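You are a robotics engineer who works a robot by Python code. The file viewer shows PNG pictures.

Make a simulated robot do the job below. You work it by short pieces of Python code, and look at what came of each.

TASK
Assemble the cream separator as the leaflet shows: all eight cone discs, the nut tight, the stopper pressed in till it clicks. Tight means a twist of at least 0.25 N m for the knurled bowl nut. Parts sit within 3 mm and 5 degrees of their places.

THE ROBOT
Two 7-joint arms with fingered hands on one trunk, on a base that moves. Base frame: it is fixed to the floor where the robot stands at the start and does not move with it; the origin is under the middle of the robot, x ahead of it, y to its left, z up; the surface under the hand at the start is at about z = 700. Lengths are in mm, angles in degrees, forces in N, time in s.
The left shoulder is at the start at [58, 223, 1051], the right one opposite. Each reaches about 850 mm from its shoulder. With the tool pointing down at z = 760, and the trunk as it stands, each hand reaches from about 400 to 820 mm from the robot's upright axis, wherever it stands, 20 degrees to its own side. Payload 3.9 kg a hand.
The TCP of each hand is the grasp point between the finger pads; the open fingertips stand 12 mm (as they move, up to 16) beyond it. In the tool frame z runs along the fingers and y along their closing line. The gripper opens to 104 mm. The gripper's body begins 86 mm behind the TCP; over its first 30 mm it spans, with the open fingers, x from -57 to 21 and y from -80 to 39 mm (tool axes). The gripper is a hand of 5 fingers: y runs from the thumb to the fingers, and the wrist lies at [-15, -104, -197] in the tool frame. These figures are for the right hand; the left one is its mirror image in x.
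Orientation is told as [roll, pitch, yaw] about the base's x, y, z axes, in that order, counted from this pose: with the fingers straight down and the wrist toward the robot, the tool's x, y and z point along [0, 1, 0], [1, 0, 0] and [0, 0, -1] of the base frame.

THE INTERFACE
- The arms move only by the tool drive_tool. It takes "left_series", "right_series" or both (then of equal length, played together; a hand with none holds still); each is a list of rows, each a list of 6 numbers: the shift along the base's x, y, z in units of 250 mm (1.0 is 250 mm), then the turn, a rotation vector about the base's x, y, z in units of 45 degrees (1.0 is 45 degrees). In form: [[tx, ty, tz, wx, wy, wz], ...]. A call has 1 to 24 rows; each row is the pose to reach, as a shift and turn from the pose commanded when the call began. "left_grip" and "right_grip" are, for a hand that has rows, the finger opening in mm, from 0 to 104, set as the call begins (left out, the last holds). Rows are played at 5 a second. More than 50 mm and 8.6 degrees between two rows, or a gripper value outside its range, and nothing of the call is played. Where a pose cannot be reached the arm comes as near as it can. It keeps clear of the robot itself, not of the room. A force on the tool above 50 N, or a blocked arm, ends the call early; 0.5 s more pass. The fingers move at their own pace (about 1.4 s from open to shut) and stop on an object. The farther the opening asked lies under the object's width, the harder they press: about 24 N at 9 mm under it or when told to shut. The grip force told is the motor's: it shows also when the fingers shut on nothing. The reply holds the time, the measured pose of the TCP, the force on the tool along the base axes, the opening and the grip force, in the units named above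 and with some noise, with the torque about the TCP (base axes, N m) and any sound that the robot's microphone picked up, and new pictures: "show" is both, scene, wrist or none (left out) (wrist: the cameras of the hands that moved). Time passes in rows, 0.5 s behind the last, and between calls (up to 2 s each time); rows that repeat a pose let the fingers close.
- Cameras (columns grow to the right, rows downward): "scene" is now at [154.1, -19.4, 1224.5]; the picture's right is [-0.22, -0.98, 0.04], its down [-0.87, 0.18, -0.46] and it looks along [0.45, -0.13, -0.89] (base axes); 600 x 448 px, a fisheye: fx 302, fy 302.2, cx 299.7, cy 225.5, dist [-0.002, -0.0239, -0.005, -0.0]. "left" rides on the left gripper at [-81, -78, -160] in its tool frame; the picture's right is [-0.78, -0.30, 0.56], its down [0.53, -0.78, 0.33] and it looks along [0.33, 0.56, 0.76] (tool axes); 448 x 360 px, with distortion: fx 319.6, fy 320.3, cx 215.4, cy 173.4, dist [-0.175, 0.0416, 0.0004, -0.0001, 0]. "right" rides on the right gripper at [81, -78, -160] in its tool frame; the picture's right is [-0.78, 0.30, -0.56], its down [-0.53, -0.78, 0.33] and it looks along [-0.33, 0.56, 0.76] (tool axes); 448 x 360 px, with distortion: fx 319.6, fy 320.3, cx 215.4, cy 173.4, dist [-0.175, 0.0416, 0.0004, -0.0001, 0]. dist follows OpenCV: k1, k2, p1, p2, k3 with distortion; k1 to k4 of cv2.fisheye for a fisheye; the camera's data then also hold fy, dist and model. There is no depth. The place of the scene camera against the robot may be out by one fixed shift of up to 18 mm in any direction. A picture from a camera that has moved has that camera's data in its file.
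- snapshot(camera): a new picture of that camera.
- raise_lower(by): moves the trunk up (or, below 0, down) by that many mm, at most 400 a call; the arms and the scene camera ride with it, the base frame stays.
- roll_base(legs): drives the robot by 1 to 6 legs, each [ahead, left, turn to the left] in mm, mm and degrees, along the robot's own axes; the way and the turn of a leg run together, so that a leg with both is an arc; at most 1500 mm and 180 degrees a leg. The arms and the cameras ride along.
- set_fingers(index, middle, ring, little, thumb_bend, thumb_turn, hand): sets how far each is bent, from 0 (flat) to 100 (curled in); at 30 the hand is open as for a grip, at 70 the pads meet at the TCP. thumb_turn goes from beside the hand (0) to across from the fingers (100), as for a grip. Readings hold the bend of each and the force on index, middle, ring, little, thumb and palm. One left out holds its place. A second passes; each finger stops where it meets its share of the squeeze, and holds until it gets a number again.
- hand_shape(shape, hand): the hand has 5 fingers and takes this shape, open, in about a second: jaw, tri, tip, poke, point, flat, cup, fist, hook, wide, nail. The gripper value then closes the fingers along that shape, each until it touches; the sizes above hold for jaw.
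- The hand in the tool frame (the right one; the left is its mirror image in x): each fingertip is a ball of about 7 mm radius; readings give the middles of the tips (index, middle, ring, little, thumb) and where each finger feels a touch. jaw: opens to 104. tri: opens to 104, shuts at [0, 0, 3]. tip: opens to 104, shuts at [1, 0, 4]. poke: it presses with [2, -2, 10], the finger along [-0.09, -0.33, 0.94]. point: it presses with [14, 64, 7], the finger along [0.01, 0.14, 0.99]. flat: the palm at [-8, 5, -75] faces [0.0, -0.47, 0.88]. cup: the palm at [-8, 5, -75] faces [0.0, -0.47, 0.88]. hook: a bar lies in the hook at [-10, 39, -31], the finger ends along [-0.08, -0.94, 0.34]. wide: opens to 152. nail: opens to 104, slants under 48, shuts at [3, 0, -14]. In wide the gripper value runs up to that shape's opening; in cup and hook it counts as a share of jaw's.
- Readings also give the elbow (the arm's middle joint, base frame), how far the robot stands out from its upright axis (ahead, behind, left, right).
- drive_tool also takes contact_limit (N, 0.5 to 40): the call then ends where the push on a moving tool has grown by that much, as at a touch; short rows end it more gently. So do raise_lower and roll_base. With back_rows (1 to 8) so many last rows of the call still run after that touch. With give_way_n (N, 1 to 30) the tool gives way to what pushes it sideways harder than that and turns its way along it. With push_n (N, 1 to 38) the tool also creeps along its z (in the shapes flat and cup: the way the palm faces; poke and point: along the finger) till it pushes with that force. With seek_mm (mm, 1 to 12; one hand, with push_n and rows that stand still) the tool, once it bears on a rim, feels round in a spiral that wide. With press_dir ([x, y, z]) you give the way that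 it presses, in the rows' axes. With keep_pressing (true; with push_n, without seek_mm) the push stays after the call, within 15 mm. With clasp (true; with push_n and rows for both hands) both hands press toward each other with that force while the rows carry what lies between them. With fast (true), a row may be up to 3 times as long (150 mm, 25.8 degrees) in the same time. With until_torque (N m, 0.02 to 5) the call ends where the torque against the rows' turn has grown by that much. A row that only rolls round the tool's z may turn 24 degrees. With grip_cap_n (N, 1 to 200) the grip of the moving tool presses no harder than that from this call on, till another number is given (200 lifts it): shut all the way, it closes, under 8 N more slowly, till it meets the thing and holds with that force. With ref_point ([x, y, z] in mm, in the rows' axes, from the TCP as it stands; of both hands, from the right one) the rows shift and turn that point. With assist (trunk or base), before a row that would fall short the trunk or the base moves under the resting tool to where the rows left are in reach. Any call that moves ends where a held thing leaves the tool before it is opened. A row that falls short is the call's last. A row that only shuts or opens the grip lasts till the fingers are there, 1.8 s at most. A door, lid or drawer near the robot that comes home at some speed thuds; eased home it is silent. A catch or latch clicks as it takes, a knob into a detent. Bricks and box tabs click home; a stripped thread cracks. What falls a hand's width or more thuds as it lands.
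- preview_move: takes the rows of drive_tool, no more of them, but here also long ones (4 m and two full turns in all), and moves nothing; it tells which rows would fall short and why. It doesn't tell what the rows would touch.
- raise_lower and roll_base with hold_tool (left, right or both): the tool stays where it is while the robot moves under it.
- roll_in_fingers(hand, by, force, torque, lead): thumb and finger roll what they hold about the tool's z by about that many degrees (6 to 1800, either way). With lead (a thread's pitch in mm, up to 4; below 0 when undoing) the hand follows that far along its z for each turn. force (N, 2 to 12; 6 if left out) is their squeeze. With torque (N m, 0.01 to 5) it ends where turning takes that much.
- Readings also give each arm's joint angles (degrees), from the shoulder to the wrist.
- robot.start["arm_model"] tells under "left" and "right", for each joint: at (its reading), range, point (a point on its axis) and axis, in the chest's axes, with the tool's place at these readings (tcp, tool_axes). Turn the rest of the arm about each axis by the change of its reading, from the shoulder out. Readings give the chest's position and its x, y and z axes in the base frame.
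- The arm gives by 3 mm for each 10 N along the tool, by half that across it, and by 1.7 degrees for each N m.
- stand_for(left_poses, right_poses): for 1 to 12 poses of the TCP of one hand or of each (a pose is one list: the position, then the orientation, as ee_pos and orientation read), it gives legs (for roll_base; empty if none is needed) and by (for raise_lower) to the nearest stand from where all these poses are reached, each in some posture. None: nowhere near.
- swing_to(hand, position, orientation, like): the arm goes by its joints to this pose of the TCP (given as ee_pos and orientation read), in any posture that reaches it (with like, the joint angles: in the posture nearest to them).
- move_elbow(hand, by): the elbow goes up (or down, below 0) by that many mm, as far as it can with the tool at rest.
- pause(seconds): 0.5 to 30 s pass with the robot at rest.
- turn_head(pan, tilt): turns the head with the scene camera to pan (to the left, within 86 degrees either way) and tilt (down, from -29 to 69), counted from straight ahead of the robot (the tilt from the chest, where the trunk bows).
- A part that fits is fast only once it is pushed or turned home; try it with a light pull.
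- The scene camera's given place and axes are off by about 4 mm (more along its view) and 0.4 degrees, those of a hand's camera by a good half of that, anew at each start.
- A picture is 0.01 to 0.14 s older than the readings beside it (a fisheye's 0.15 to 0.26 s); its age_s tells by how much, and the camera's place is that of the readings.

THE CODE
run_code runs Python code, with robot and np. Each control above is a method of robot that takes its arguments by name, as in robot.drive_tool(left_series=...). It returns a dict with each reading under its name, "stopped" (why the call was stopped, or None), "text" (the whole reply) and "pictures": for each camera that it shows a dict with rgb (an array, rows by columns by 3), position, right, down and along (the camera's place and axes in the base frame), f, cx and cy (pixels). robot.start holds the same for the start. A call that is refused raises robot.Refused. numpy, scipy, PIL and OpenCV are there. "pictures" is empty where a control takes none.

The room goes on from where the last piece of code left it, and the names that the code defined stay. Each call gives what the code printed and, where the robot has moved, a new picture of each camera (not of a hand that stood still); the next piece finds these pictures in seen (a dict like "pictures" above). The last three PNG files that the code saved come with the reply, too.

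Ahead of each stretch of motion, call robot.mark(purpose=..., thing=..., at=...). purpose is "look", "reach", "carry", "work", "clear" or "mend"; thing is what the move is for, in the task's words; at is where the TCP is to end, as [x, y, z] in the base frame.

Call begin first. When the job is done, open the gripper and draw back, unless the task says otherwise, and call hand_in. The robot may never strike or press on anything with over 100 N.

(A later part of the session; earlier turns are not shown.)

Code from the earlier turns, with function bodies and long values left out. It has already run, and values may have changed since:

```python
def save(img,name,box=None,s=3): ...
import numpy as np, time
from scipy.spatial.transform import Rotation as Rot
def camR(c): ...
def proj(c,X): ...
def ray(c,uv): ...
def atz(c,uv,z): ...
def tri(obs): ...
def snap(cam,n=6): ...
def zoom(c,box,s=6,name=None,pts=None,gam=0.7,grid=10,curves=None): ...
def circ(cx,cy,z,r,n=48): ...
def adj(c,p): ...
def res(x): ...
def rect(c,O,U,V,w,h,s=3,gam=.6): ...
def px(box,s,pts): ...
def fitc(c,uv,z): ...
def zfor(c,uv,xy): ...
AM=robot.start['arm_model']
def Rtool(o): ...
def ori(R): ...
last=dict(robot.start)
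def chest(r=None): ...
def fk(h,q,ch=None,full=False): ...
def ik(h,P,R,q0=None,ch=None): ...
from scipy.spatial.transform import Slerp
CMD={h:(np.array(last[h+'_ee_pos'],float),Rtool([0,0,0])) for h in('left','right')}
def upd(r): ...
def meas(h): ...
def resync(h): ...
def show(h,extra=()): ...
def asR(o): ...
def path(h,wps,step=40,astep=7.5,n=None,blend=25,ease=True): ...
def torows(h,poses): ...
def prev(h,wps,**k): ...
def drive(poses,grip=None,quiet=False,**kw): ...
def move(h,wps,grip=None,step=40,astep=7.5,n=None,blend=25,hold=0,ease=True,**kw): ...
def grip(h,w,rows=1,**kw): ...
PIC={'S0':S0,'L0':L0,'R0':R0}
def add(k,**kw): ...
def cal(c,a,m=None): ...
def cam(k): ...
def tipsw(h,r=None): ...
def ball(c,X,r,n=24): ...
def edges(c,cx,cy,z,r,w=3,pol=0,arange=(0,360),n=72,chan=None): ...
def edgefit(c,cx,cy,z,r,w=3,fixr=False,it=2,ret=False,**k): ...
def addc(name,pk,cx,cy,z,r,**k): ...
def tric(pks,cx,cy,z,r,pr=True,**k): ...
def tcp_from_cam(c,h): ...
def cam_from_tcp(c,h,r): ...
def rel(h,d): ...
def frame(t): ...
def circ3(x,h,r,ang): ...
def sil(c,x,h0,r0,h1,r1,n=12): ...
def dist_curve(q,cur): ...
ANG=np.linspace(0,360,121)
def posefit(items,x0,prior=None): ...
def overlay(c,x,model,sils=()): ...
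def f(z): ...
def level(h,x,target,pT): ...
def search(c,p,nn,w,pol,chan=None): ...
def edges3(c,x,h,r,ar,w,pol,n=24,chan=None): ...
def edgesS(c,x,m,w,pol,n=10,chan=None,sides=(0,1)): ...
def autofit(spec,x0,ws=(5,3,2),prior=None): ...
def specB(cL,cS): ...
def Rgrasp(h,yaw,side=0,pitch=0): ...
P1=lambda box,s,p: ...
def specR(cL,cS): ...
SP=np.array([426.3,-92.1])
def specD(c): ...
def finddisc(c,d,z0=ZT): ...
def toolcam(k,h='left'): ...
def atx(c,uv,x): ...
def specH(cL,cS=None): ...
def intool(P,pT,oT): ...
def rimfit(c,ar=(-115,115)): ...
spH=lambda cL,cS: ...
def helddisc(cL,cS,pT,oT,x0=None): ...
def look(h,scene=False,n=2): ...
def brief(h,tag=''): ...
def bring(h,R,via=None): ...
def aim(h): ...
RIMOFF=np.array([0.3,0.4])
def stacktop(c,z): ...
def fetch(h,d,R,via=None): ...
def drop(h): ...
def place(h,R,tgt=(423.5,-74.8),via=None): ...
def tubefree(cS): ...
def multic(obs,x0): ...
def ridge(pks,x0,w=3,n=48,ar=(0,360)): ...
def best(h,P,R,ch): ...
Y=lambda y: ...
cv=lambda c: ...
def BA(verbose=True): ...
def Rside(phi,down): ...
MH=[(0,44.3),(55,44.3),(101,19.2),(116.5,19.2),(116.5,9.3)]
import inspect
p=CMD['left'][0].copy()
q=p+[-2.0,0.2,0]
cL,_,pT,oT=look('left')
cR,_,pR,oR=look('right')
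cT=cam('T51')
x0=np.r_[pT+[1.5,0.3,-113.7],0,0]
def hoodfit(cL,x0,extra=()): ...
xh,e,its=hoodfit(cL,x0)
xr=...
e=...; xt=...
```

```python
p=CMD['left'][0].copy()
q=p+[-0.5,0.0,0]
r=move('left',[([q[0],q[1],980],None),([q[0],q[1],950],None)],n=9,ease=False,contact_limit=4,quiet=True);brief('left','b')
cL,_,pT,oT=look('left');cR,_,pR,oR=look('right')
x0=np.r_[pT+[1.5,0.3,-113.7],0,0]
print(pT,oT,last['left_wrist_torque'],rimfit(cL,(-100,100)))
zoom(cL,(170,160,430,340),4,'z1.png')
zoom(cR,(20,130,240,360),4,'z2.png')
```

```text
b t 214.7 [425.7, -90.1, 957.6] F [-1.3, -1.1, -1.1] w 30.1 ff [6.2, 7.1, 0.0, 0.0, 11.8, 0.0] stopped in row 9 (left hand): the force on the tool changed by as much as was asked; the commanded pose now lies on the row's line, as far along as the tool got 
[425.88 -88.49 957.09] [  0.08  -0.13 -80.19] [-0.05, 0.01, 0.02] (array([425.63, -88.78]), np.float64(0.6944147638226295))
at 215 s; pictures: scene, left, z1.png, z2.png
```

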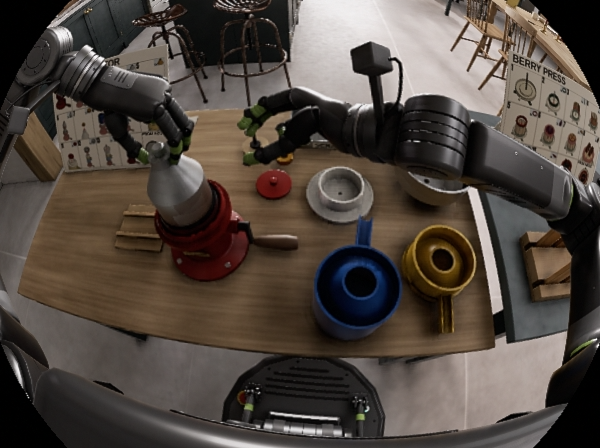

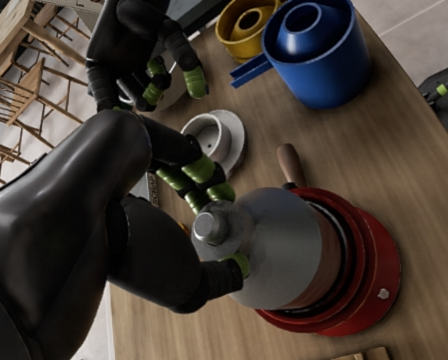

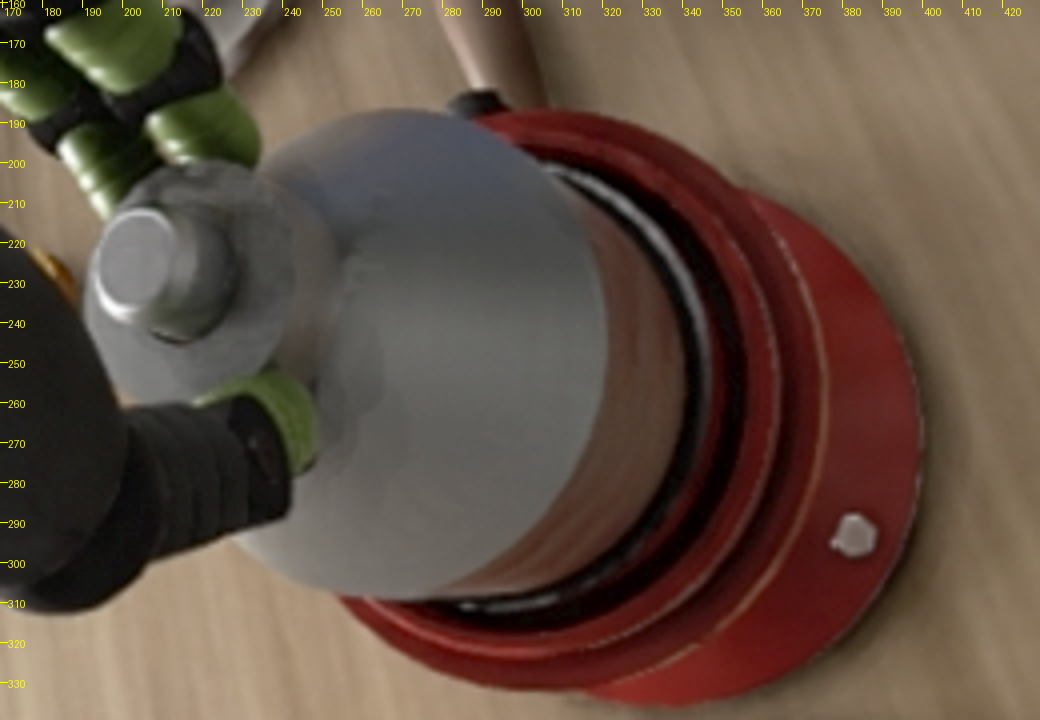

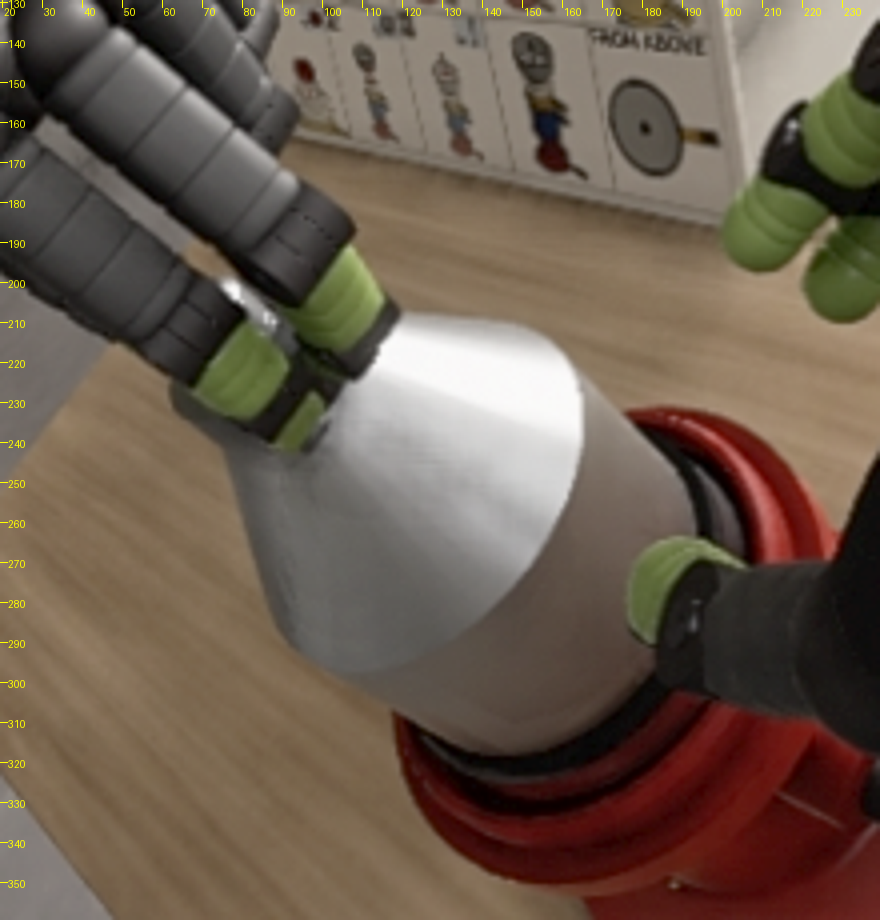

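```python
np.set_printoptions(precision=1,suppress=True,linewidth=170)
def RsideL(phi,down):
    R=Rside(phi,down);return np.c_[-R[:,0],-R[:,1],R[:,2]]
def rep(h,P,R,tag,q0=None):
    if q0 is None: e,m,q=best(h,P,R,None)
    else:
        q,e,a=ik(h,np.array(P,float),R,q0);e=round(e+a,1);rg=np.array(AM[h]['range']);m=-np.min(np.minimum(q-rg[:,0],rg[:,1]-q))
    _,_,pts=fk(h,q,None,True);print(tag,'err',e,'margin',round(-m),q,'elbow',pts[3].round(),'wrist',pts[5].round());return q
for phi in(-60,-75,-90,-105,-120):
    for dn in(15,30):
        rep('left',[426.3,-92.1,888],RsideL(phi,dn),f'L side {phi} {dn}',last['left_joint angles'])
for yw in(-20,0,20,40,60,90,120,150,170):
    rep('right',[426.3,-92.1,968],Y(yw),f'R sep {yw}')
for yw in(0,20,40,60,90):
    rep('right',[656,-210,708],Y(yw),f'R nut {yw}')
for yw in(-20,-120,-135,-150):
    rep('left',[656,-210,708],Y(yw),f'L nut {yw}')
print(last['right_joint angles'])
```

```text
L side -60 15 err 5.8 margin 0 [-15.  111.9 -25.6 144.  117.8  51.4  41.5] elbow [ 154.  216. 1142.] wrist [244.  31. 919.]
L side -60 30 err 20.1 margin 0 [-10.7 126.4 -24.3 144.  126.9  42.5  42.5] elbow [ 173.  177. 1215.] wrist [268.  37. 964.]
L side -75 15 err 0.0 margin 2 [ 130.3  107.4 -144.5  136.3  117.2   -2.3   28.6] elbow [ 23. 224. 988.] wrist [275.  69. 925.]
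L side -75 30 err 0.0 margin 3 [ 16.9 109.3 -37.5 141.2 130.3  15.   25.3] elbow [  94.  222. 1144.] wrist [279.  53. 974.]
L side -90 15 err 0.4 margin 0 [ 135.5  100.5 -147.   125.5  164.   -21.4  -16.3] elbow [  59.  232. 1004.] wrist [322. 102. 925.]
L side -90 30 err 0.0 margin 13 [ 84.7  97.  -92.  130.6 133.1 -16.6  13.1] elbow [  70.  236. 1051.] wrist [322.  86. 974.]
L side -105 15 err 0.0 margin 30 [  0.2  62.6   6.6 114.1 132.3 -52.1   9.8] elbow [ 84. 200. 896.] wrist [376. 123. 925.]
L side -105 30 err 0.0 margin 14 [ 61.5  90.6 -66.2 119.8 149.6 -34.1  -6.8] elbow [ 106.  236. 1043.] wrist [372. 107. 974.]
L side -120 15 err 0.0 margin 24 [ 22.2  64.6 -14.4 102.8 140.3 -66.2   1.4] elbow [140. 202. 908.] wrist [433. 128. 925.]
L side -120 30 err 0.0 margin 29 [ 30.7  74.  -23.2 108.9 135.4 -59.6   0.1] elbow [142. 221. 961.] wrist [425. 115. 974.]
R sep -20 err 10.0 margin 0 [ 127.2  -23.   -90.    76.6   84.1 -100.2  116.6] elbow [ 353. -390. 1182.] wrist [ 324.  -89. 1167.]
R sep 0 err 0.0 margin 3 [129.7 -19.7 -92.1  82.   83.3 -89.5 102.2] elbow [ 354. -407. 1196.] wrist [ 322. -107. 1165.]
R sep 20 err 0.0 margin 10 [125.  -13.3 -89.1  88.9  77.5 -81.5  86. ] elbow [ 377. -441. 1180.] wrist [ 333. -142. 1165.]
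R sep 40 err 0.0 margin 15 [119.3  -8.  -85.7  92.   75.9 -73.6  65.8] elbow [ 395. -471. 1155.] wrist [ 356. -171. 1165.]
R sep 60 err 0.0 margin 18 [113.9  -4.6 -82.2  91.   80.7 -67.1  41.1] elbow [ 407. -490. 1128.] wrist [ 387. -190. 1165.]
R sep 90 err 0.0 margin 18 [107.7  -4.7 -77.1  82.   97.1 -66.   -1.6] elbow [ 414. -490. 1095.] wrist [ 441. -197. 1165.]
R sep 120 err 0.0 margin 12 [105.8 -11.  -74.4  65.4 113.9 -77.7 -41.9] elbow [ 408. -455. 1085.] wrist [ 491. -175. 1165.]
R sep 150 err 0.0 margin 0 [109.4 -23.  -77.   40.9 126.  -97.1 -78.5] elbow [ 381. -390. 1100.] wrist [ 524. -131. 1165.]
R sep 170 err 18.0 margin 0 [115.6 -23.  -90.   41.1 140.6 -98.9 -98.9] elbow [ 375. -390. 1126.] wrist [ 518. -126. 1166.]
R nut 0 err 0.0 margin 17 [ 79.5  -5.8 -83.8  56.9  33.9 -70.3  70.1] elbow [ 397. -484.  936.] wrist [ 552. -225.  905.]
R nut 20 err 0.0 margin 22 [ 78.1  -0.7 -80.8  60.6  39.9 -60.1  48.2] elbow [ 398. -513.  929.] wrist [ 563. -260.  905.]
R nut 40 err 0.0 margin 25 [ 77.8   1.5 -78.1  58.2  54.  -51.9  19.3] elbow [ 398. -526.  927.] wrist [ 586. -289.  905.]
R nut 60 err 0.0 margin 23 [ 78.   -0.1 -74.2  49.2  73.3 -51.1 -16.6] elbow [ 399. -517.  930.] wrist [ 617. -308.  905.]
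R nut 90 err 3.0 margin 5 [ 84.9 -17.1 -70.4   7.3 101.2 -65.5 -76.9] elbow [ 391. -422.  973.] wrist [ 666. -316.  905.]
L nut -20 err 0.0 margin 53 [ 71.   29.8 -70.7  83.3  45.  -58.9  34.3] elbow [350.  56. 910.] wrist [ 563. -160.  905.]
L nut -120 err 8.0 margin 5 [  88.     0.1 -100.6    7.3  132.5  -90.2 -116.6] elbow [ 411. -109.  975.] wrist [ 706. -126.  909.]
L nut -135 err 19.0 margin 5 [  88.5   -1.5 -101.4    7.3  128.5  -94.3 -128.1] elbow [ 411. -118.  978.] wrist [ 706. -143.  915.]
L nut -150 err 28.0 margin 5 [  89.9   -3.7 -117.     7.3  138.   -97.2 -140.6] elbow [ 410. -129.  981.] wrist [ 705. -164.  920.]
[84.9, 34.4, -76.1, 123.4, 48.8, -39.9, 108.0]
at 215 s; pictures: none, as the robot has not moved
```

```python
RHL=RsideL(-110,22);PH=np.array([426.3,-92.1,888.]);PRE=PH-92*RHL[:,2];print(PRE)
R0=CMD['left'][1];Rm=Slerp([0,1],Rot.from_matrix([R0,RHL]))(0.45).as_matrix()
pl=CMD['left'][0]
wl=[(pl+[0,1,45],None),([446,-22,1005],Rm),(PRE,RHL)]
wr=[([585,-228,905],Y(22)),([650,-213,815],Y(15)),([655,-211,765],Y(15))]
psl=[CMD['left']]*2+path('left',wl,n=20,blend=20);psr=path('right',wr,n=22,blend=35)
r=robot.preview_move(left_series=torows('left',psl),right_series=torows('right',psr));print(r['text'][:600])
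for ps in(psl,psr):
    print([ (round(np.linalg.norm(b[0]-a[0])),round(np.degrees(Rot.from_matrix(b[1]@a[1].T).magnitude()),1)) for a,b in zip(ps[:-1],ps[1:])])
# clearance of left tips from the bowl
def bowl_clear(p):
    r=np.hypot(*(p[:2]-SP));prof=np.array([(836,68),(844,50),(844,44.3),(899,44.3),(945,19.2),(960.5,19.2),(960.5,9),(973.4,9),(973.4,0)])
    pts=np.vstack([np.linspace(a,b,30) for a,b in zip(prof[:-1],prof[1:])]);return np.hypot(pts[:,0]-p[2],pts[:,1]-r).min()
tips=np.array([[-8,36,4],[8,36,4],[25,-8,-58],[36,-8,-65],[0,-36,2],[28,25,-30],[45,25,-40]])
print([round(min(bowl_clear(P+R@t) for t in tips)-8) for P,R in psl])
```

```text
[455.5 -11.9 922.5]
every row is in reach
left fingertips at the last pose, as now bent (base frame): [[471.0, -25.0, 930.0], [475.0, -20.0, 914.0], [475.0, 55.0, 924.0], [477.0, 65.0, 915.0], [432.0, -7.0, 922.0]]
right fingertips at the last pose, as now bent (base frame): [[681.0, -196.0, 762.0], [685.0, -213.0, 762.0], [655.0, -237.0, 821.0], [657.0, -249.0, 828.0], [626.0, -219.0, 763.0]]
[(0, np.float64(0.0)), (14, np.float64(0.0)), (24, np.float64(0.0)), (10, np.float64(4.3)), (9, np.float64(5.1)), (9, np.float64(5.1)), (9, np.float64(5.1)), (9, np.float64(5.1)), (9, np.float64(5.1)), (9, np.float64(5.1)), (7, np.float64(5.1)), (8, np.float64(5.1)), (9, np.float64(5.1)), (9, np.float64(5.1)), (9, np.float64(5.1)), (9, np.float64(5.1)), (9, np.float64(5.1)), (9, np.float64(5.1)), (9, np.float64(5.1)), (9, np.float64(5.1)), (4, np.float64(2.5))]
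[(10, np.float64(4.4)), (10, np.float64(4.4)), (10, np.float64(4.4)), (10, np.float64(4.4)), (10, np.float64(4.4)), (10, np.float64(4.4)), (10, np.float64(4.4)), (10, np.float64(4.4)), (10, np.float64(4.4)), (10, np.float64(4.4)), (10, np.float64(4.4)), (10, np.float64(4.4)), (11, np.float64(4.4)), (15, np.float64(2.7)), (20, np.float64(1.5)), (23, np.float64(1.5)), (24, np.float64(1.5)), (23, np.float64(1.5)), (23, np.float64(0.5)), (23, np.float64(0.0)), (12, np.float64(0.0))]
[8, 8, 9, 22, 24, 23, 23, 25, 28, 34, 40, 46, 46, 43, 42, 41, 43, 46, 46, 44, 42, 42]
at 215 s; pictures: scene
```

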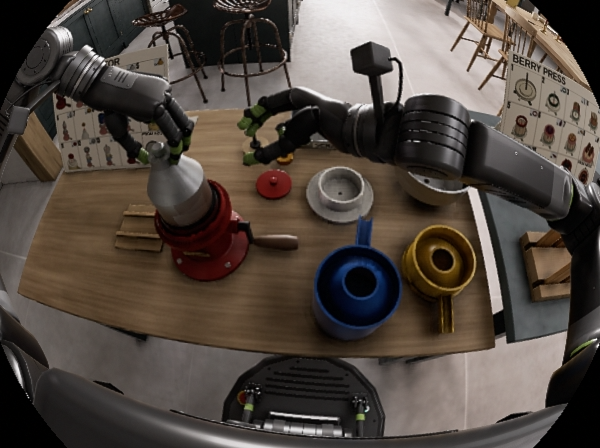

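```python
robot.mark(purpose='reach',thing='nut',at=[656,-210,709])
psl=[CMD['left']]*3+path('left',wl,n=18,blend=20);psr=path('right',wr,n=21,blend=35)
r=drive({'left':psl,'right':psr},{'left':64,'right':58},quiet=True);brief('left');brief('right')
print(last['left_joint angles'],last['left_elbow'],last['right_joint angles'])
cR,_,pR,oR=look('right');cL,_,pT,oT=look('left');print(pR,oR,pT)
zoom(cR,(130,130,330,330),5,'z1.png',curves=overlay(cR,np.r_[656,-210.3,699,0,0],[(0,20),(16.7,20),(16.7,9)]))
```

```text
t 219.3 [453.8, -12.0, 922.9] F [0.2, 0.2, -0.7] w 62.8 ff [0.0, 0.0, 0.1, 0.0, 0.0, 0.0]  
 t 219.3 [657.6, -210.2, 766.3] F [0.5, 0.2, 0.4] w 56.7 ff [0.0, 0.0, 0.0, 0.0, 0.0, 0.0]  
[59.2, 87.5, -58.6, 98.6, 161.9, -58.8, -13.6] [121.8, 235.4, 1031.9] [97.8, -0.3, -102.6, 65.8, 59.3, -57.5, 64.6]
[ 655.3 -209.5  765.3] [-0.3 -0.1 15. ] [453.5 -11.9 922.7]
at 219 s; pictures: scene, right, left, z1.png
```

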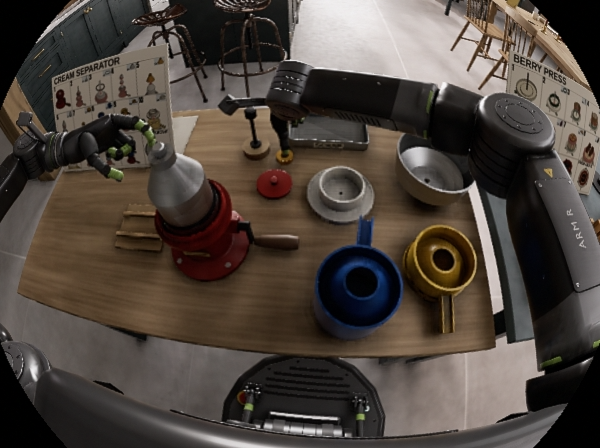

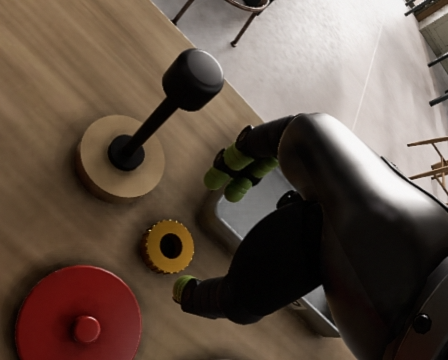

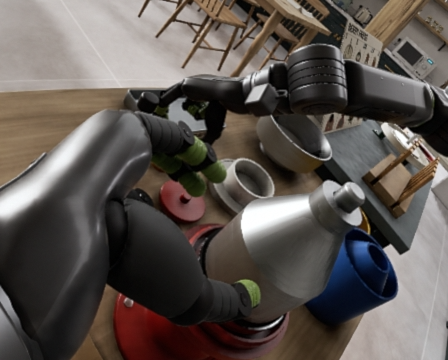

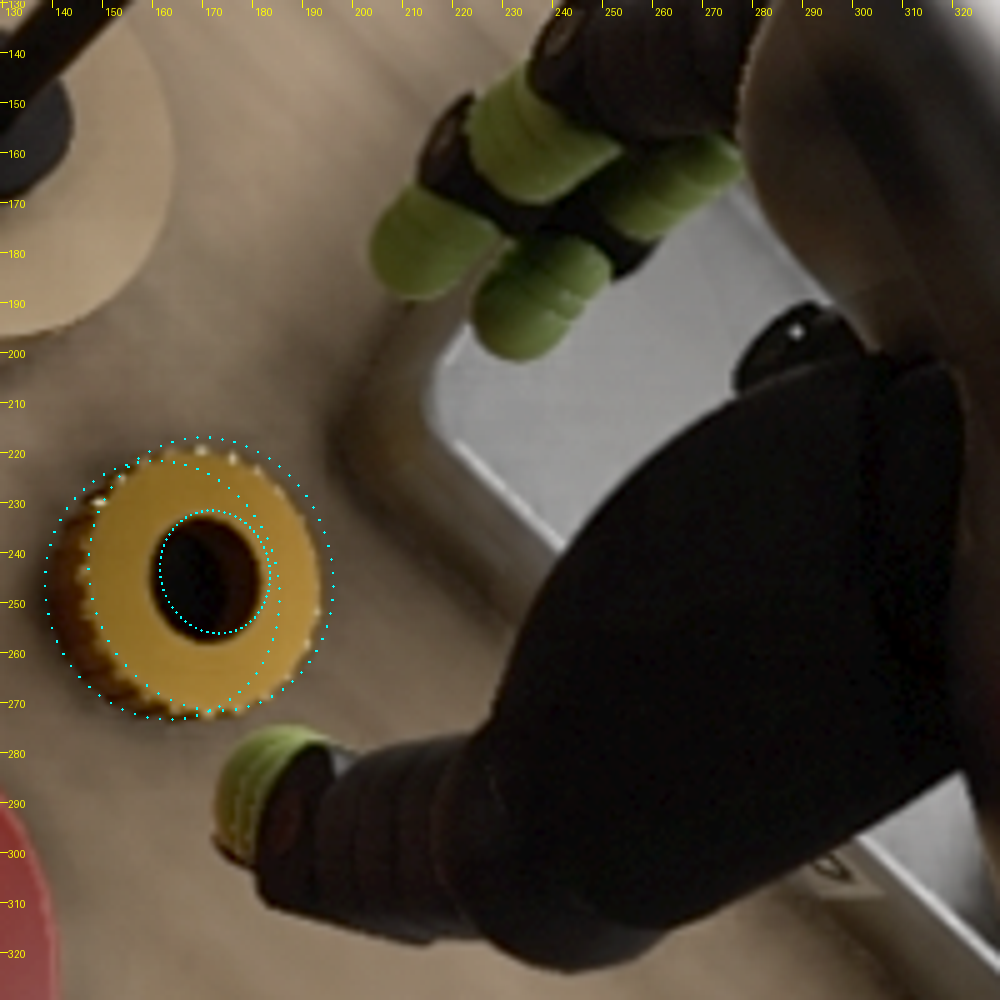

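```python
for zt in(712,713,714,715,716):
    x,e,its=autofit([(cR,('c',0,9.2),(-180,180),1)],np.r_[655,-210,zt,0,0],ws=(4,2),prior=lambda x:[(x[2]-zt)*20,x[3]*20,x[4]*20])
    P=np.array([atz(cR,q,zt) for q in its[0][2]]) if True else None
    print(zt,x[:3],round(e,2),np.hypot(*(P[:,:2]-x[:2]).T).mean().round(2),'bottom edge r',[np.hypot(*(atz(cR,q,699)[:2]-x[:2])).round(1) for q in[(140,246),(142,258),(152,269),(144,233)]],'top r',[np.hypot(*(atz(cR,q,zt)[:2]-x[:2])).round(1) for q in[(193.5,247),(170,218.8),(146,244),(172,272.5)]])
for q,z in[((199,216),720),((199,216),699),((205,198),720),((215,243),720),((164,165),715),((150,190),715)]: print(q,atz(cR,q,z))
print(CMD['right'][0])
zoom(cR,(125,205,205,285),12,'z1.png')
```

```text
Traceback (most recent call last):
  File "code103", line 4, in <module>
    print(zt,x[:3],round(e,2),np.hypot(*(P[:,:2]-x[:2]).T).mean().round(2),'bottom edge r',[np.hypot(*(atz(cR,q,699)[:2]-x[:2])).round(1) for q in[(140,246),(142,258),(152,269),(144,233)]],'top r',[np.hypot(*(atz(cR,q,zt)[:2]-x[:2])).round(1) for q in[(193.5,247),(170,218.8),(146,244),(172,272.5)]])
                                         ~~~~~~~^~~~~~
ValueError: operands could not be broadcast together with shapes (24,1,3) (2,)
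at 219 s; pictures: none, as the robot has not moved
```

```python
A=lambda c,q,z:np.array(atz(c,q,z)).reshape(-1,3)[0]
for zt in(712,713,714,715,716):
    x,e,its=autofit([(cR,('c',0,9.2),(-180,180),1)],np.r_[655,-210,zt,0,0],ws=(4,2),prior=lambda x:[(x[2]-zt)*20,x[3]*20,x[4]*20])
    P=np.array([A(cR,q,zt) for q in its[0][2]])
    print(zt,x[:3],round(e,2),np.hypot(*(P[:,:2]-x[:2]).T).mean().round(2),'bottom edge r',np.array([np.hypot(*(A(cR,q,699)[:2]-x[:2])) for q in[(140,246),(142,258),(152,269),(144,233)]]),'top r',np.array([np.hypot(*(A(cR,q,zt)[:2]-x[:2])) for q in[(193.5,247),(170,218.8),(146,244),(172,272.5)]]))
for q,z in[((199,216),720),((199,216),699),((205,198),720),((215,243),720),((164,165),715),((150,190),715)]: print(q,A(cR,q,z))
print(CMD['right'][0])
zoom(cR,(125,205,205,285),12,'z1.png')
```

```text
712 [ 655.7 -211.   712. ] 0.2 9.33 bottom edge r [19.1 19.3 18.7 19.2] top r [19.5 20.2 19.7 19.7]
713 [ 655.2 -210.7  713. ] 0.17 9.3 bottom edge r [18.6 18.8 18.3 18.9] top r [19.4 20.1 19.6 19.6]
714 [ 654.8 -210.4  714. ] 0.13 9.26 bottom edge r [18.1 18.2 17.9 18.5] top r [19.3 20.  19.5 19.5]
715 [ 654.3 -210.1  715. ] 0.12 9.22 bottom edge r [17.6 17.7 17.6 18.2] top r [19.2 19.9 19.4 19.4]
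716 [ 653.9 -209.9  716. ] 0.12 9.16 bottom edge r [17.1 17.2 17.2 18. ] top r [19.1 19.8 19.3 19.3]
(199, 216) [ 686.2 -212.3  720. ]
(199, 216) [ 699.3 -218.5  699. ]
(205, 198) [ 702.  -207.3  720. ]
(215, 243) [ 679.4 -235.9  720. ]
(164, 165) [ 698.8 -165.9  715. ]
(150, 190) [ 674.3 -171.4  715. ]
[ 655. -211.  765.]
at 219 s; pictures: z1.png
```

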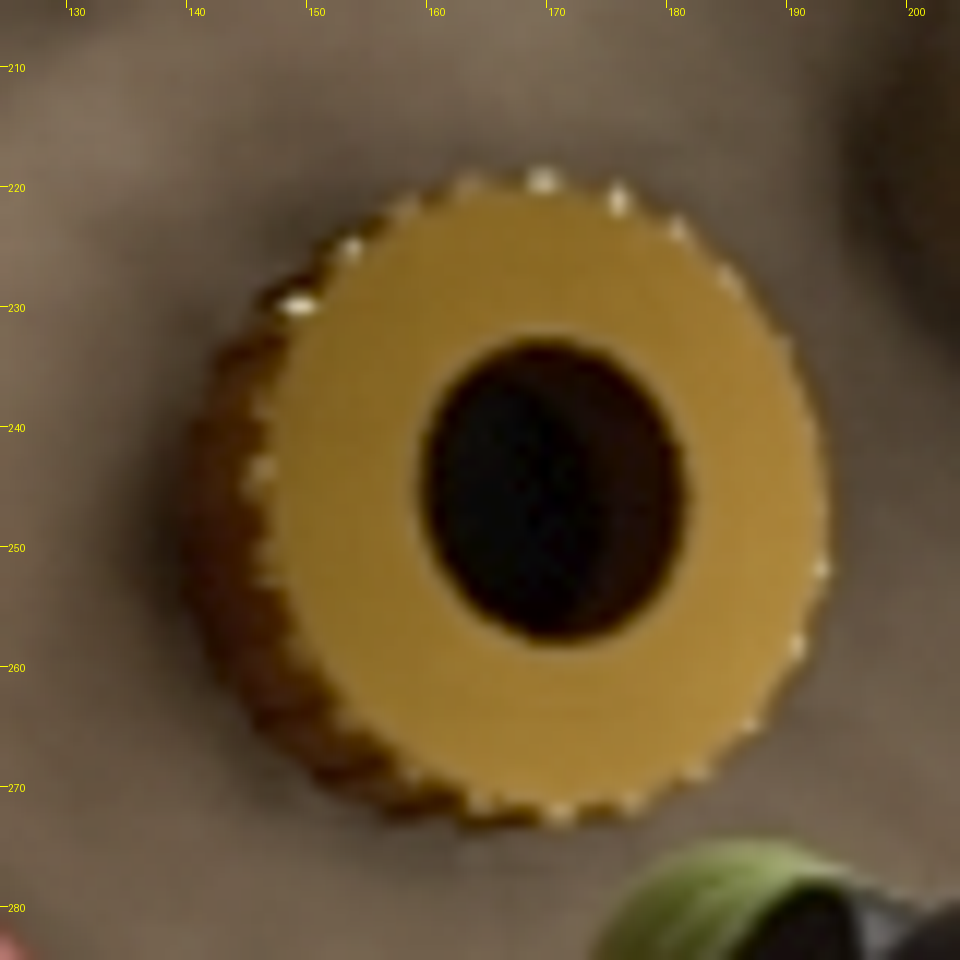

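```python
PIC['T52']=snap('scene',3);cT=cam('T52')
zoom(cR,(180,130,360,350),5,'z1.png',gam=0.45)
zoom(cT,(240,95,390,185),7,'z2.png',gam=0.5)
zoom(cL,(110,75,250,150),7,'z3.png',gam=0.5)
```

```text
at 219 s; pictures: z1.png, z2.png, z3.png
```

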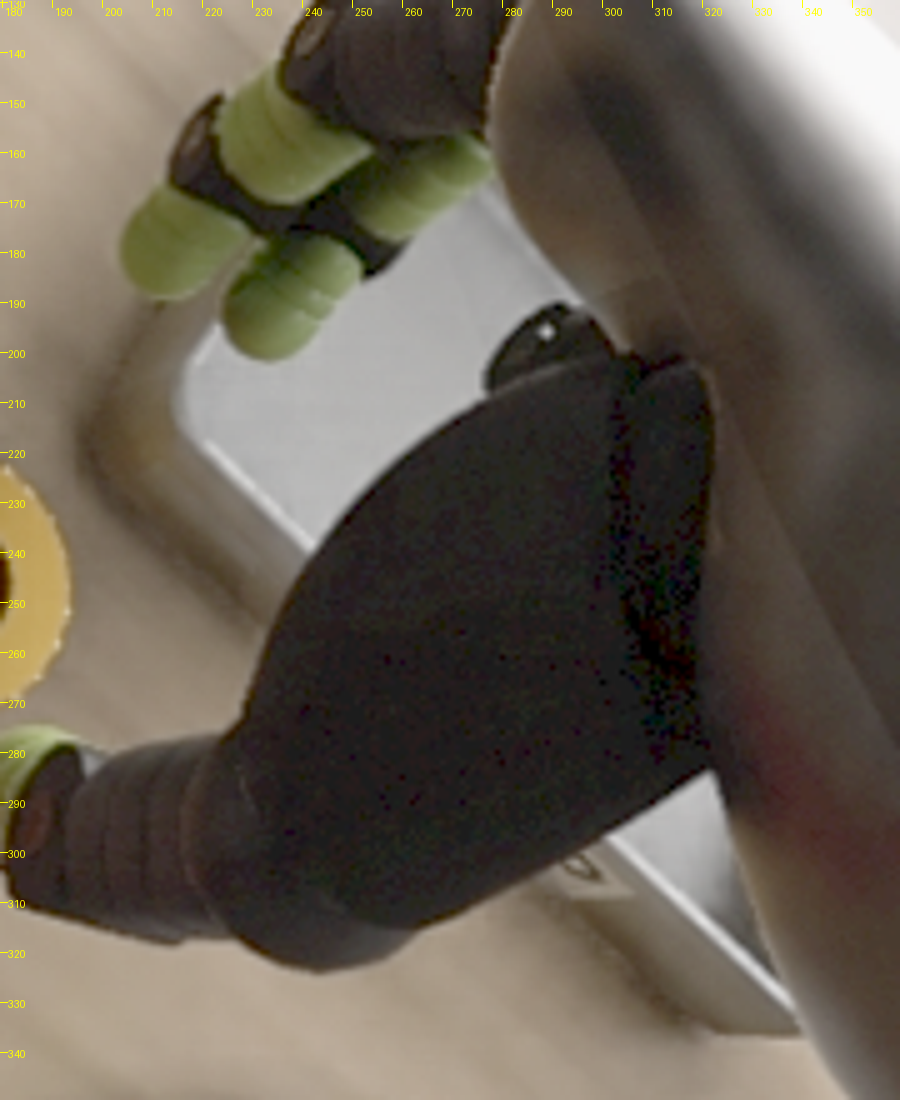

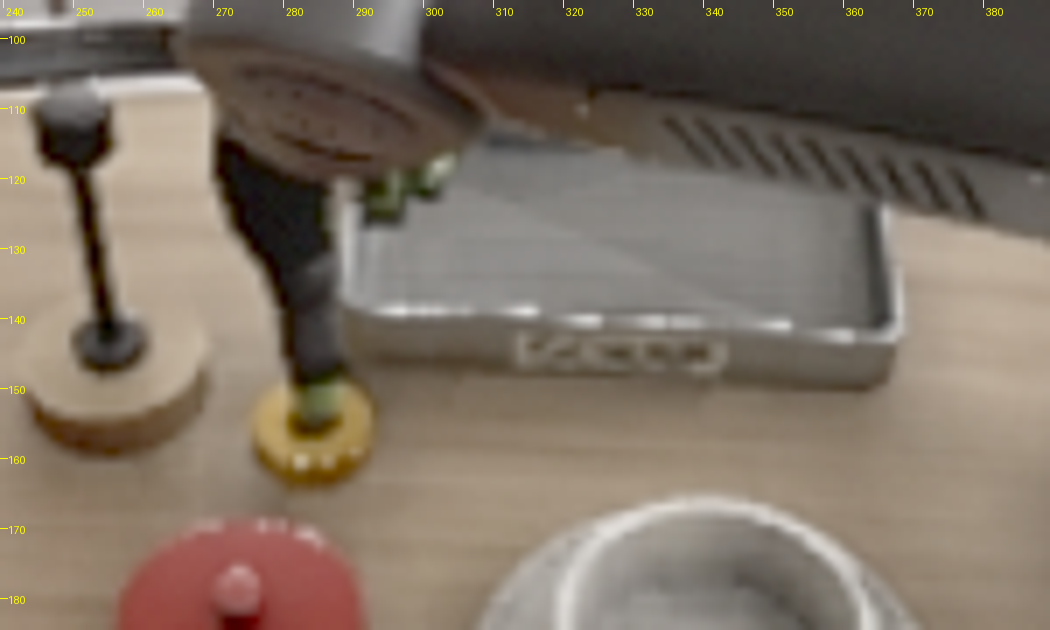

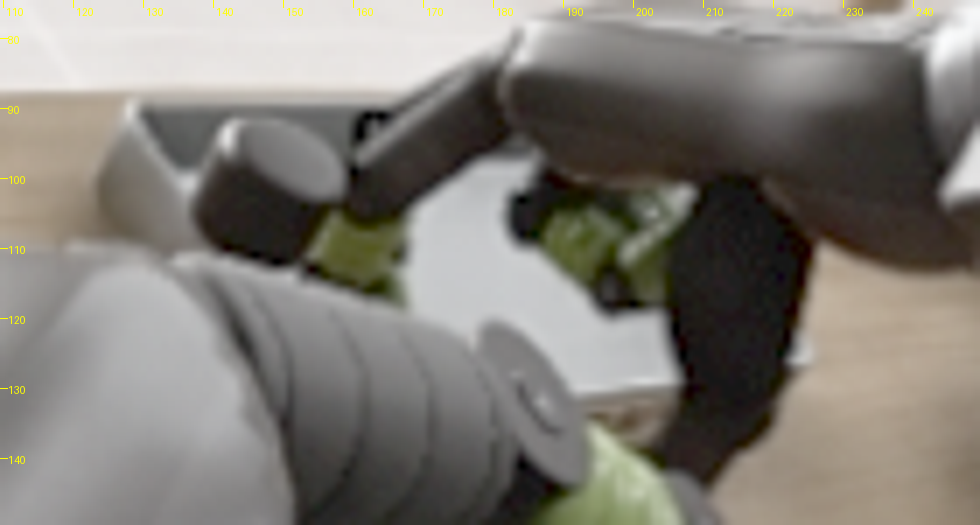

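```python
print('R foot',[A(cR,q,699) for q in[(197,218),(200,228),(215,244),(230,257),(200,205),(208,193),(320,336)]])
print('T foot',[A(cT,q,699) for q in[(295,146.5),(330,148.5),(362,150)]])
for z in(719,724,729):
    print(z,'R rim',[A(cR,q,z) for q in[(215,212),(220,219),(240,239),(219,199),(336,330)]],'T',[A(cT,q,z) for q in[(295,139),(360,143)]])
```

```text
R foot [array([ 696.5, -218.2,  699. ]), array([ 691.7, -225.6,  699. ]), array([ 691.1, -245. ,  699. ]), array([ 692.5, -263.6,  699. ]), array([ 707.8, -213.3,  699. ]), array([ 722.9, -212.4,  699. ]), array([ 700.3, -399.3,  699. ])]
T foot [array([ 699.5, -229.5,  699. ]), array([ 701.4, -313.8,  699. ]), array([ 706.5, -391.6,  699. ])]
719 R rim [array([ 700.4, -221.4,  719. ]), array([ 699.1, -228.4,  719. ]), array([ 699.7, -253. ,  719. ]), array([ 712.3, -217.6,  719. ]), array([ 705.6, -396.2,  719. ])] T [array([ 705.1, -229.4,  719. ]), array([ 709.5, -384. ,  719. ])]
724 R rim [array([ 696.9, -219.7,  724. ]), array([ 695.7, -226.5,  724. ]), array([ 696.2, -250.6,  724. ]), array([ 708.6, -216. ,  724. ]), array([ 702.1, -390.3,  724. ])] T [array([ 699.9, -230.1,  724. ]), array([ 704.3, -383.2,  724. ])]
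729 R rim [array([ 693.5, -218. ,  729. ]), array([ 692.3, -224.6,  729. ]), array([ 692.8, -248.1,  729. ]), array([ 704.8, -214.4,  729. ]), array([ 698.5, -384.3,  729. ])] T [array([ 694.7, -230.9,  729. ]), array([ 699.1, -382.4,  729. ])]
at 219 s; pictures: none, as the robot has not moved
```

```python
H=np.array([A(cR,q,724) for q in[(164,165),(160,140),(150,190),(125,196),(100,185),(82,160),(85,130),(110,115),(135,117)]]);print(H)
r=move('right',[([656.4,-212.4,750],Y(30)),([656.4,-212.4,734],None)],grip=50,n=4,quiet=True);brief('right')
cR,_,pR,oR=look('right');print(pR,oR,last['right_fingertips'])
x,e,its=autofit([(cR,('c',0,9.3),(-180,180),1)],np.r_[655.9,-211,711.5,0,0],ws=(5,2),prior=lambda x:[(x[2]-711.5)*20,x[3]*20,x[4]*20]);print(x,e,x[:3]-pR)
Rr=CMD['right'][1];tp=np.array(last['right_fingertips'])
cv=[proj(cR,circ3(np.r_[(pR+Rr@tp[i])[:2],711,0,0],0,8,ANG[::6])) for i in(0,1,4)]
zoom(cR,(90,110,300,320),5,'z1.png',gam=0.55,curves=overlay(cR,x,[(0,19.7),(0,9.3),(-12.5,19.7)])+cv)
```

```text
[[ 692.8 -165.3  724. ]
 [ 706.  -149.6  724. ]
 [ 669.4 -170.6  724. ]
 [ 652.3 -161.   724. ]
 [ 645.  -144.2  724. ]
 [ 648.2 -124.1  724. ]
 [ 665.2 -109.5  724. ]
 [ 688.4 -111.5  724. ]
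 [ 703.6 -124.   724. ]]
 t 220.5 [657.5, -211.9, 735.5] F [0.3, -0.6, 0.1] w 49.8 ff [0.0, 0.1, 0.0, 0.1, 0.0, 0.1]  
[ 657.5 -211.7  733.5] [-0.3 -0.3 30.2] [[9.2, 32.3, 4.3], [-9.7, 31.7, 3.6], [-25.0, -7.4, -54.5], [-35.9, -7.3, -62.8], [0.7, -32.3, 2.9]]
[ 657.4 -211.1  711.5   -0.     0. ] 0.25529886238951566 [ -0.1   0.6 -22. ]
at 221 s; pictures: scene, right, z1.png
```

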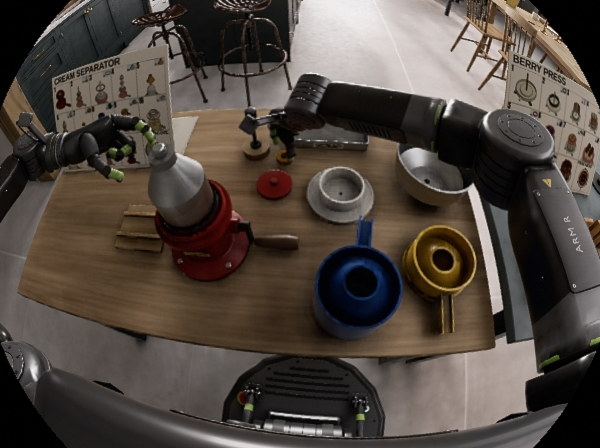

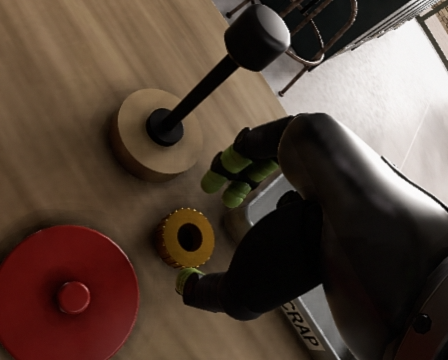

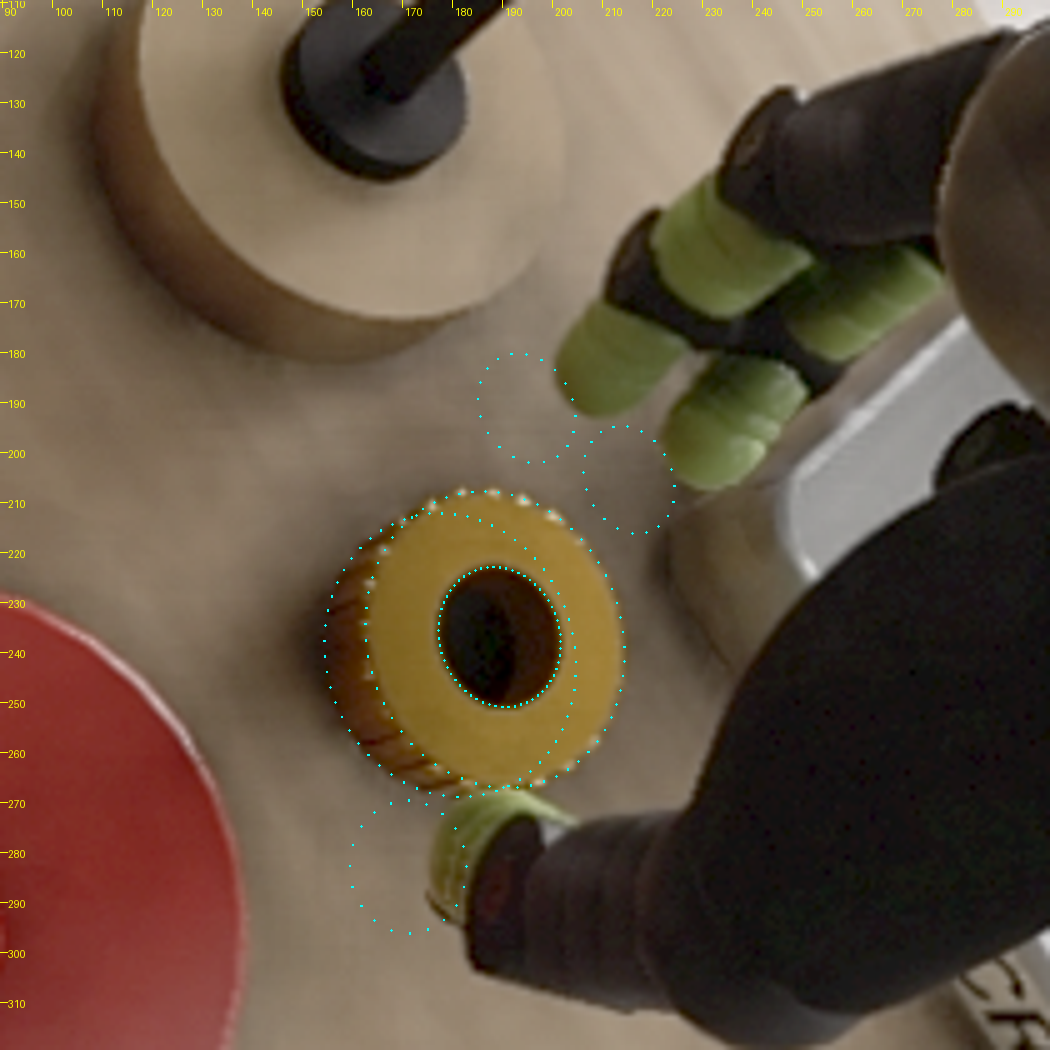

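```python
r=move('right',[([656.6,-212.0,718],None),([656.6,-212.0,710.5],None)],n=4,ease=False,contact_limit=2.5,quiet=True);brief('right','down')
print(CMD['right'][0],last.get('right_touch'))
if last['right_ee_pos'][2]<714.5:
    if r['stopped']: CMD['right']=(CMD['right'][0]+[0,0,0.8],CMD['right'][1])
    r=grip('right',0,grip_cap_n=14,quiet=True);brief('right','grip')
print(last.get('right_touch'),last['right_fingertips'])
cR,_,pR,oR=look('right');print(pR,oR)
zoom(cR,(130,150,290,310),6,'z1.png',gam=0.55)
```

```text
down t 222.4 [657.6, -211.8, 712.6] F [0.5, -0.2, 1.5] w 49.8 ff [0.0, 0.1, 0.0, 0.0, 1.1, 0.0] stopped in row 4 (right hand): the force on the tool changed by as much as was asked; the commanded pose now lies on the row's line, as far along as the tool got 
[ 657.6 -211.8  712.6] [None, None, None, None, [3.6, -37.1, 12.5]]
grip t 223.7 [657.1, -211.5, 712.6] F [-1.3, 0.4, 1.0] w 30.8 ff [4.9, 4.2, 0.0, 0.0, 10.0, 0.1]  
[[6.9, 17.3, 4.0], [-7.2, 15.3, 4.3], None, None, [2.1, -20.0, 4.0]] [[9.3, 21.0, 4.8], [-9.6, 21.6, 3.7], [-24.8, -6.8, -56.9], [-36.1, -8.0, -62.0], [-0.4, -25.2, 2.8]]
[ 656.1 -212.4  711.5] [-0.3  0.  30.1]
at 224 s; pictures: scene, right, z1.png
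```

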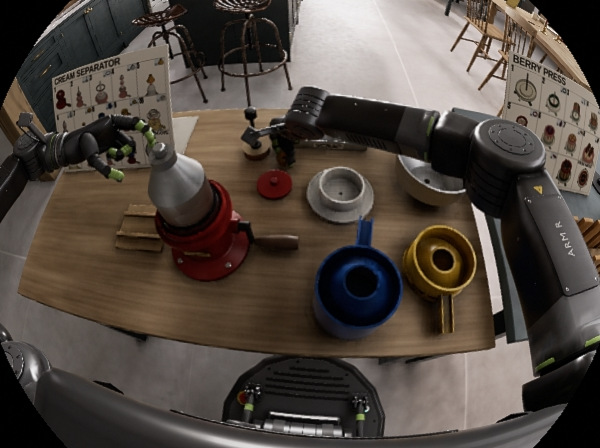

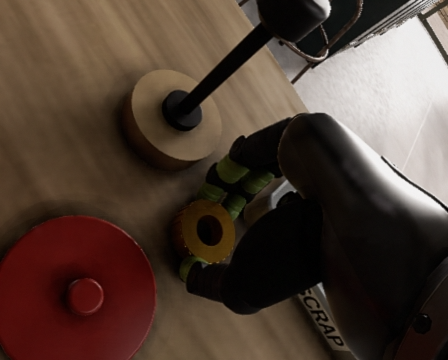

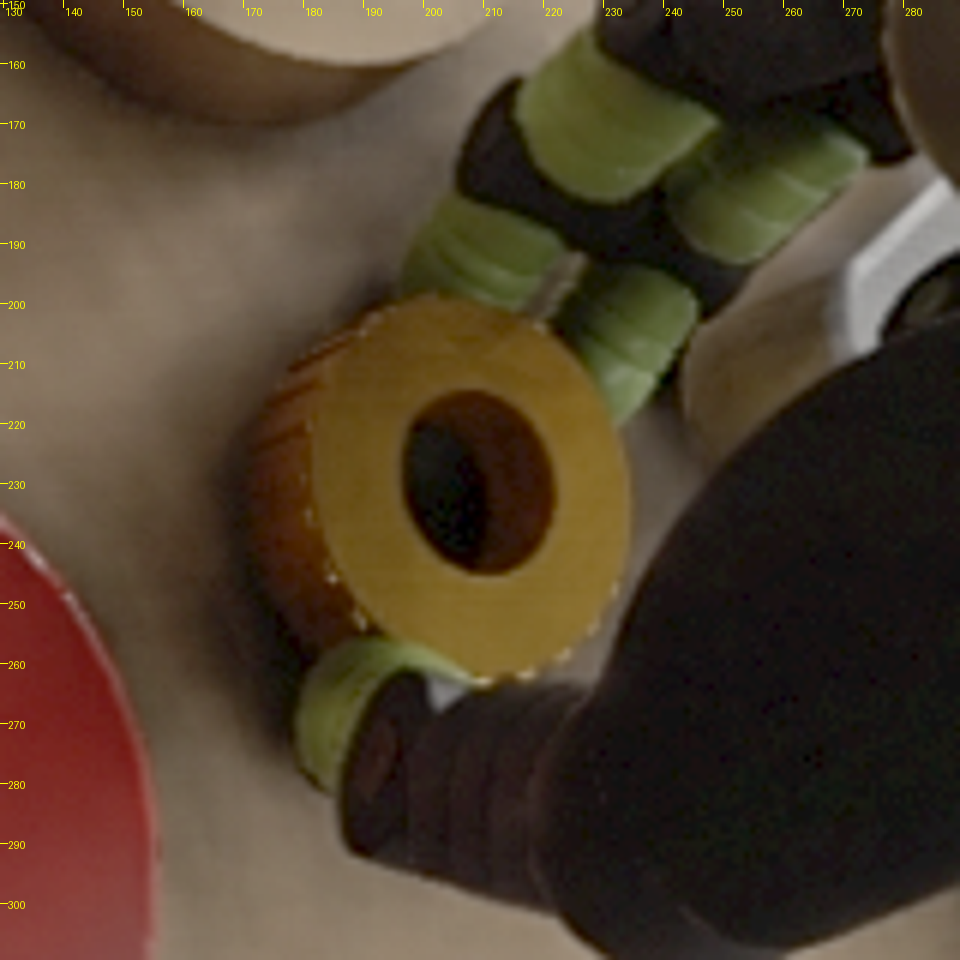

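```python
robot.mark(purpose='reach',thing='hood (to steady the bowl)',at=[426.3,-92.1,888])
upd(robot.hand_shape(shape='jaw',hand='left'));brief('left');brief('right');print(last['left_fingertips'])
cL,_,pT,oT=look('left');print(pT,oT,CMD['left'][0])
xl,e,its=autofit([(cL,('c',55,44.3),(-80,80),0),(cL,('c',116.5,19.2),(-80,80),0),(cL,('s',0,44.3,55,44.3),None,0),(cL,('s',55,44.3,98,21),None,0),(cL,('s',118,8.8,128,8.8),None,0)],np.r_[SP,844,0,0],ws=(6,3,2),prior=lambda x:[x[3]*3,x[4]*3]);print(xl,e)
zoom(cL,(180,160,390,350),5,'z1.png',curves=overlay(cL,xl,MH+[(129.4,8.8)]),pts=np.vstack([q for c_,m,q in its]))
```

```text
t 224.6 [453.8, -11.8, 923.0] F [0.1, -0.4, -0.5] w 103.9 ff [0.0, 0.0, 0.1, 0.0, 0.1, 0.0]  
 t 224.6 [657.4, -211.5, 712.7] F [-0.3, 0.4, -0.3] w 28.8 ff [7.5, 6.6, 0.1, 0.0, 13.6, 0.0]  
[[-5.7, 59.3, 3.0], [10.9, 58.3, 4.3], [27.6, 50.6, 0.8], [44.2, 46.0, -13.7], [-0.1, -58.7, 1.8]]
[453.6 -11.7 922.8] [-68.1  -0.1 -19.9] [455.5 -11.9 922.5]
[425.6 -87.3 846.2  -0.1   1. ] 0.8819101816839299
at 225 s; pictures: scene, left, z1.png
```

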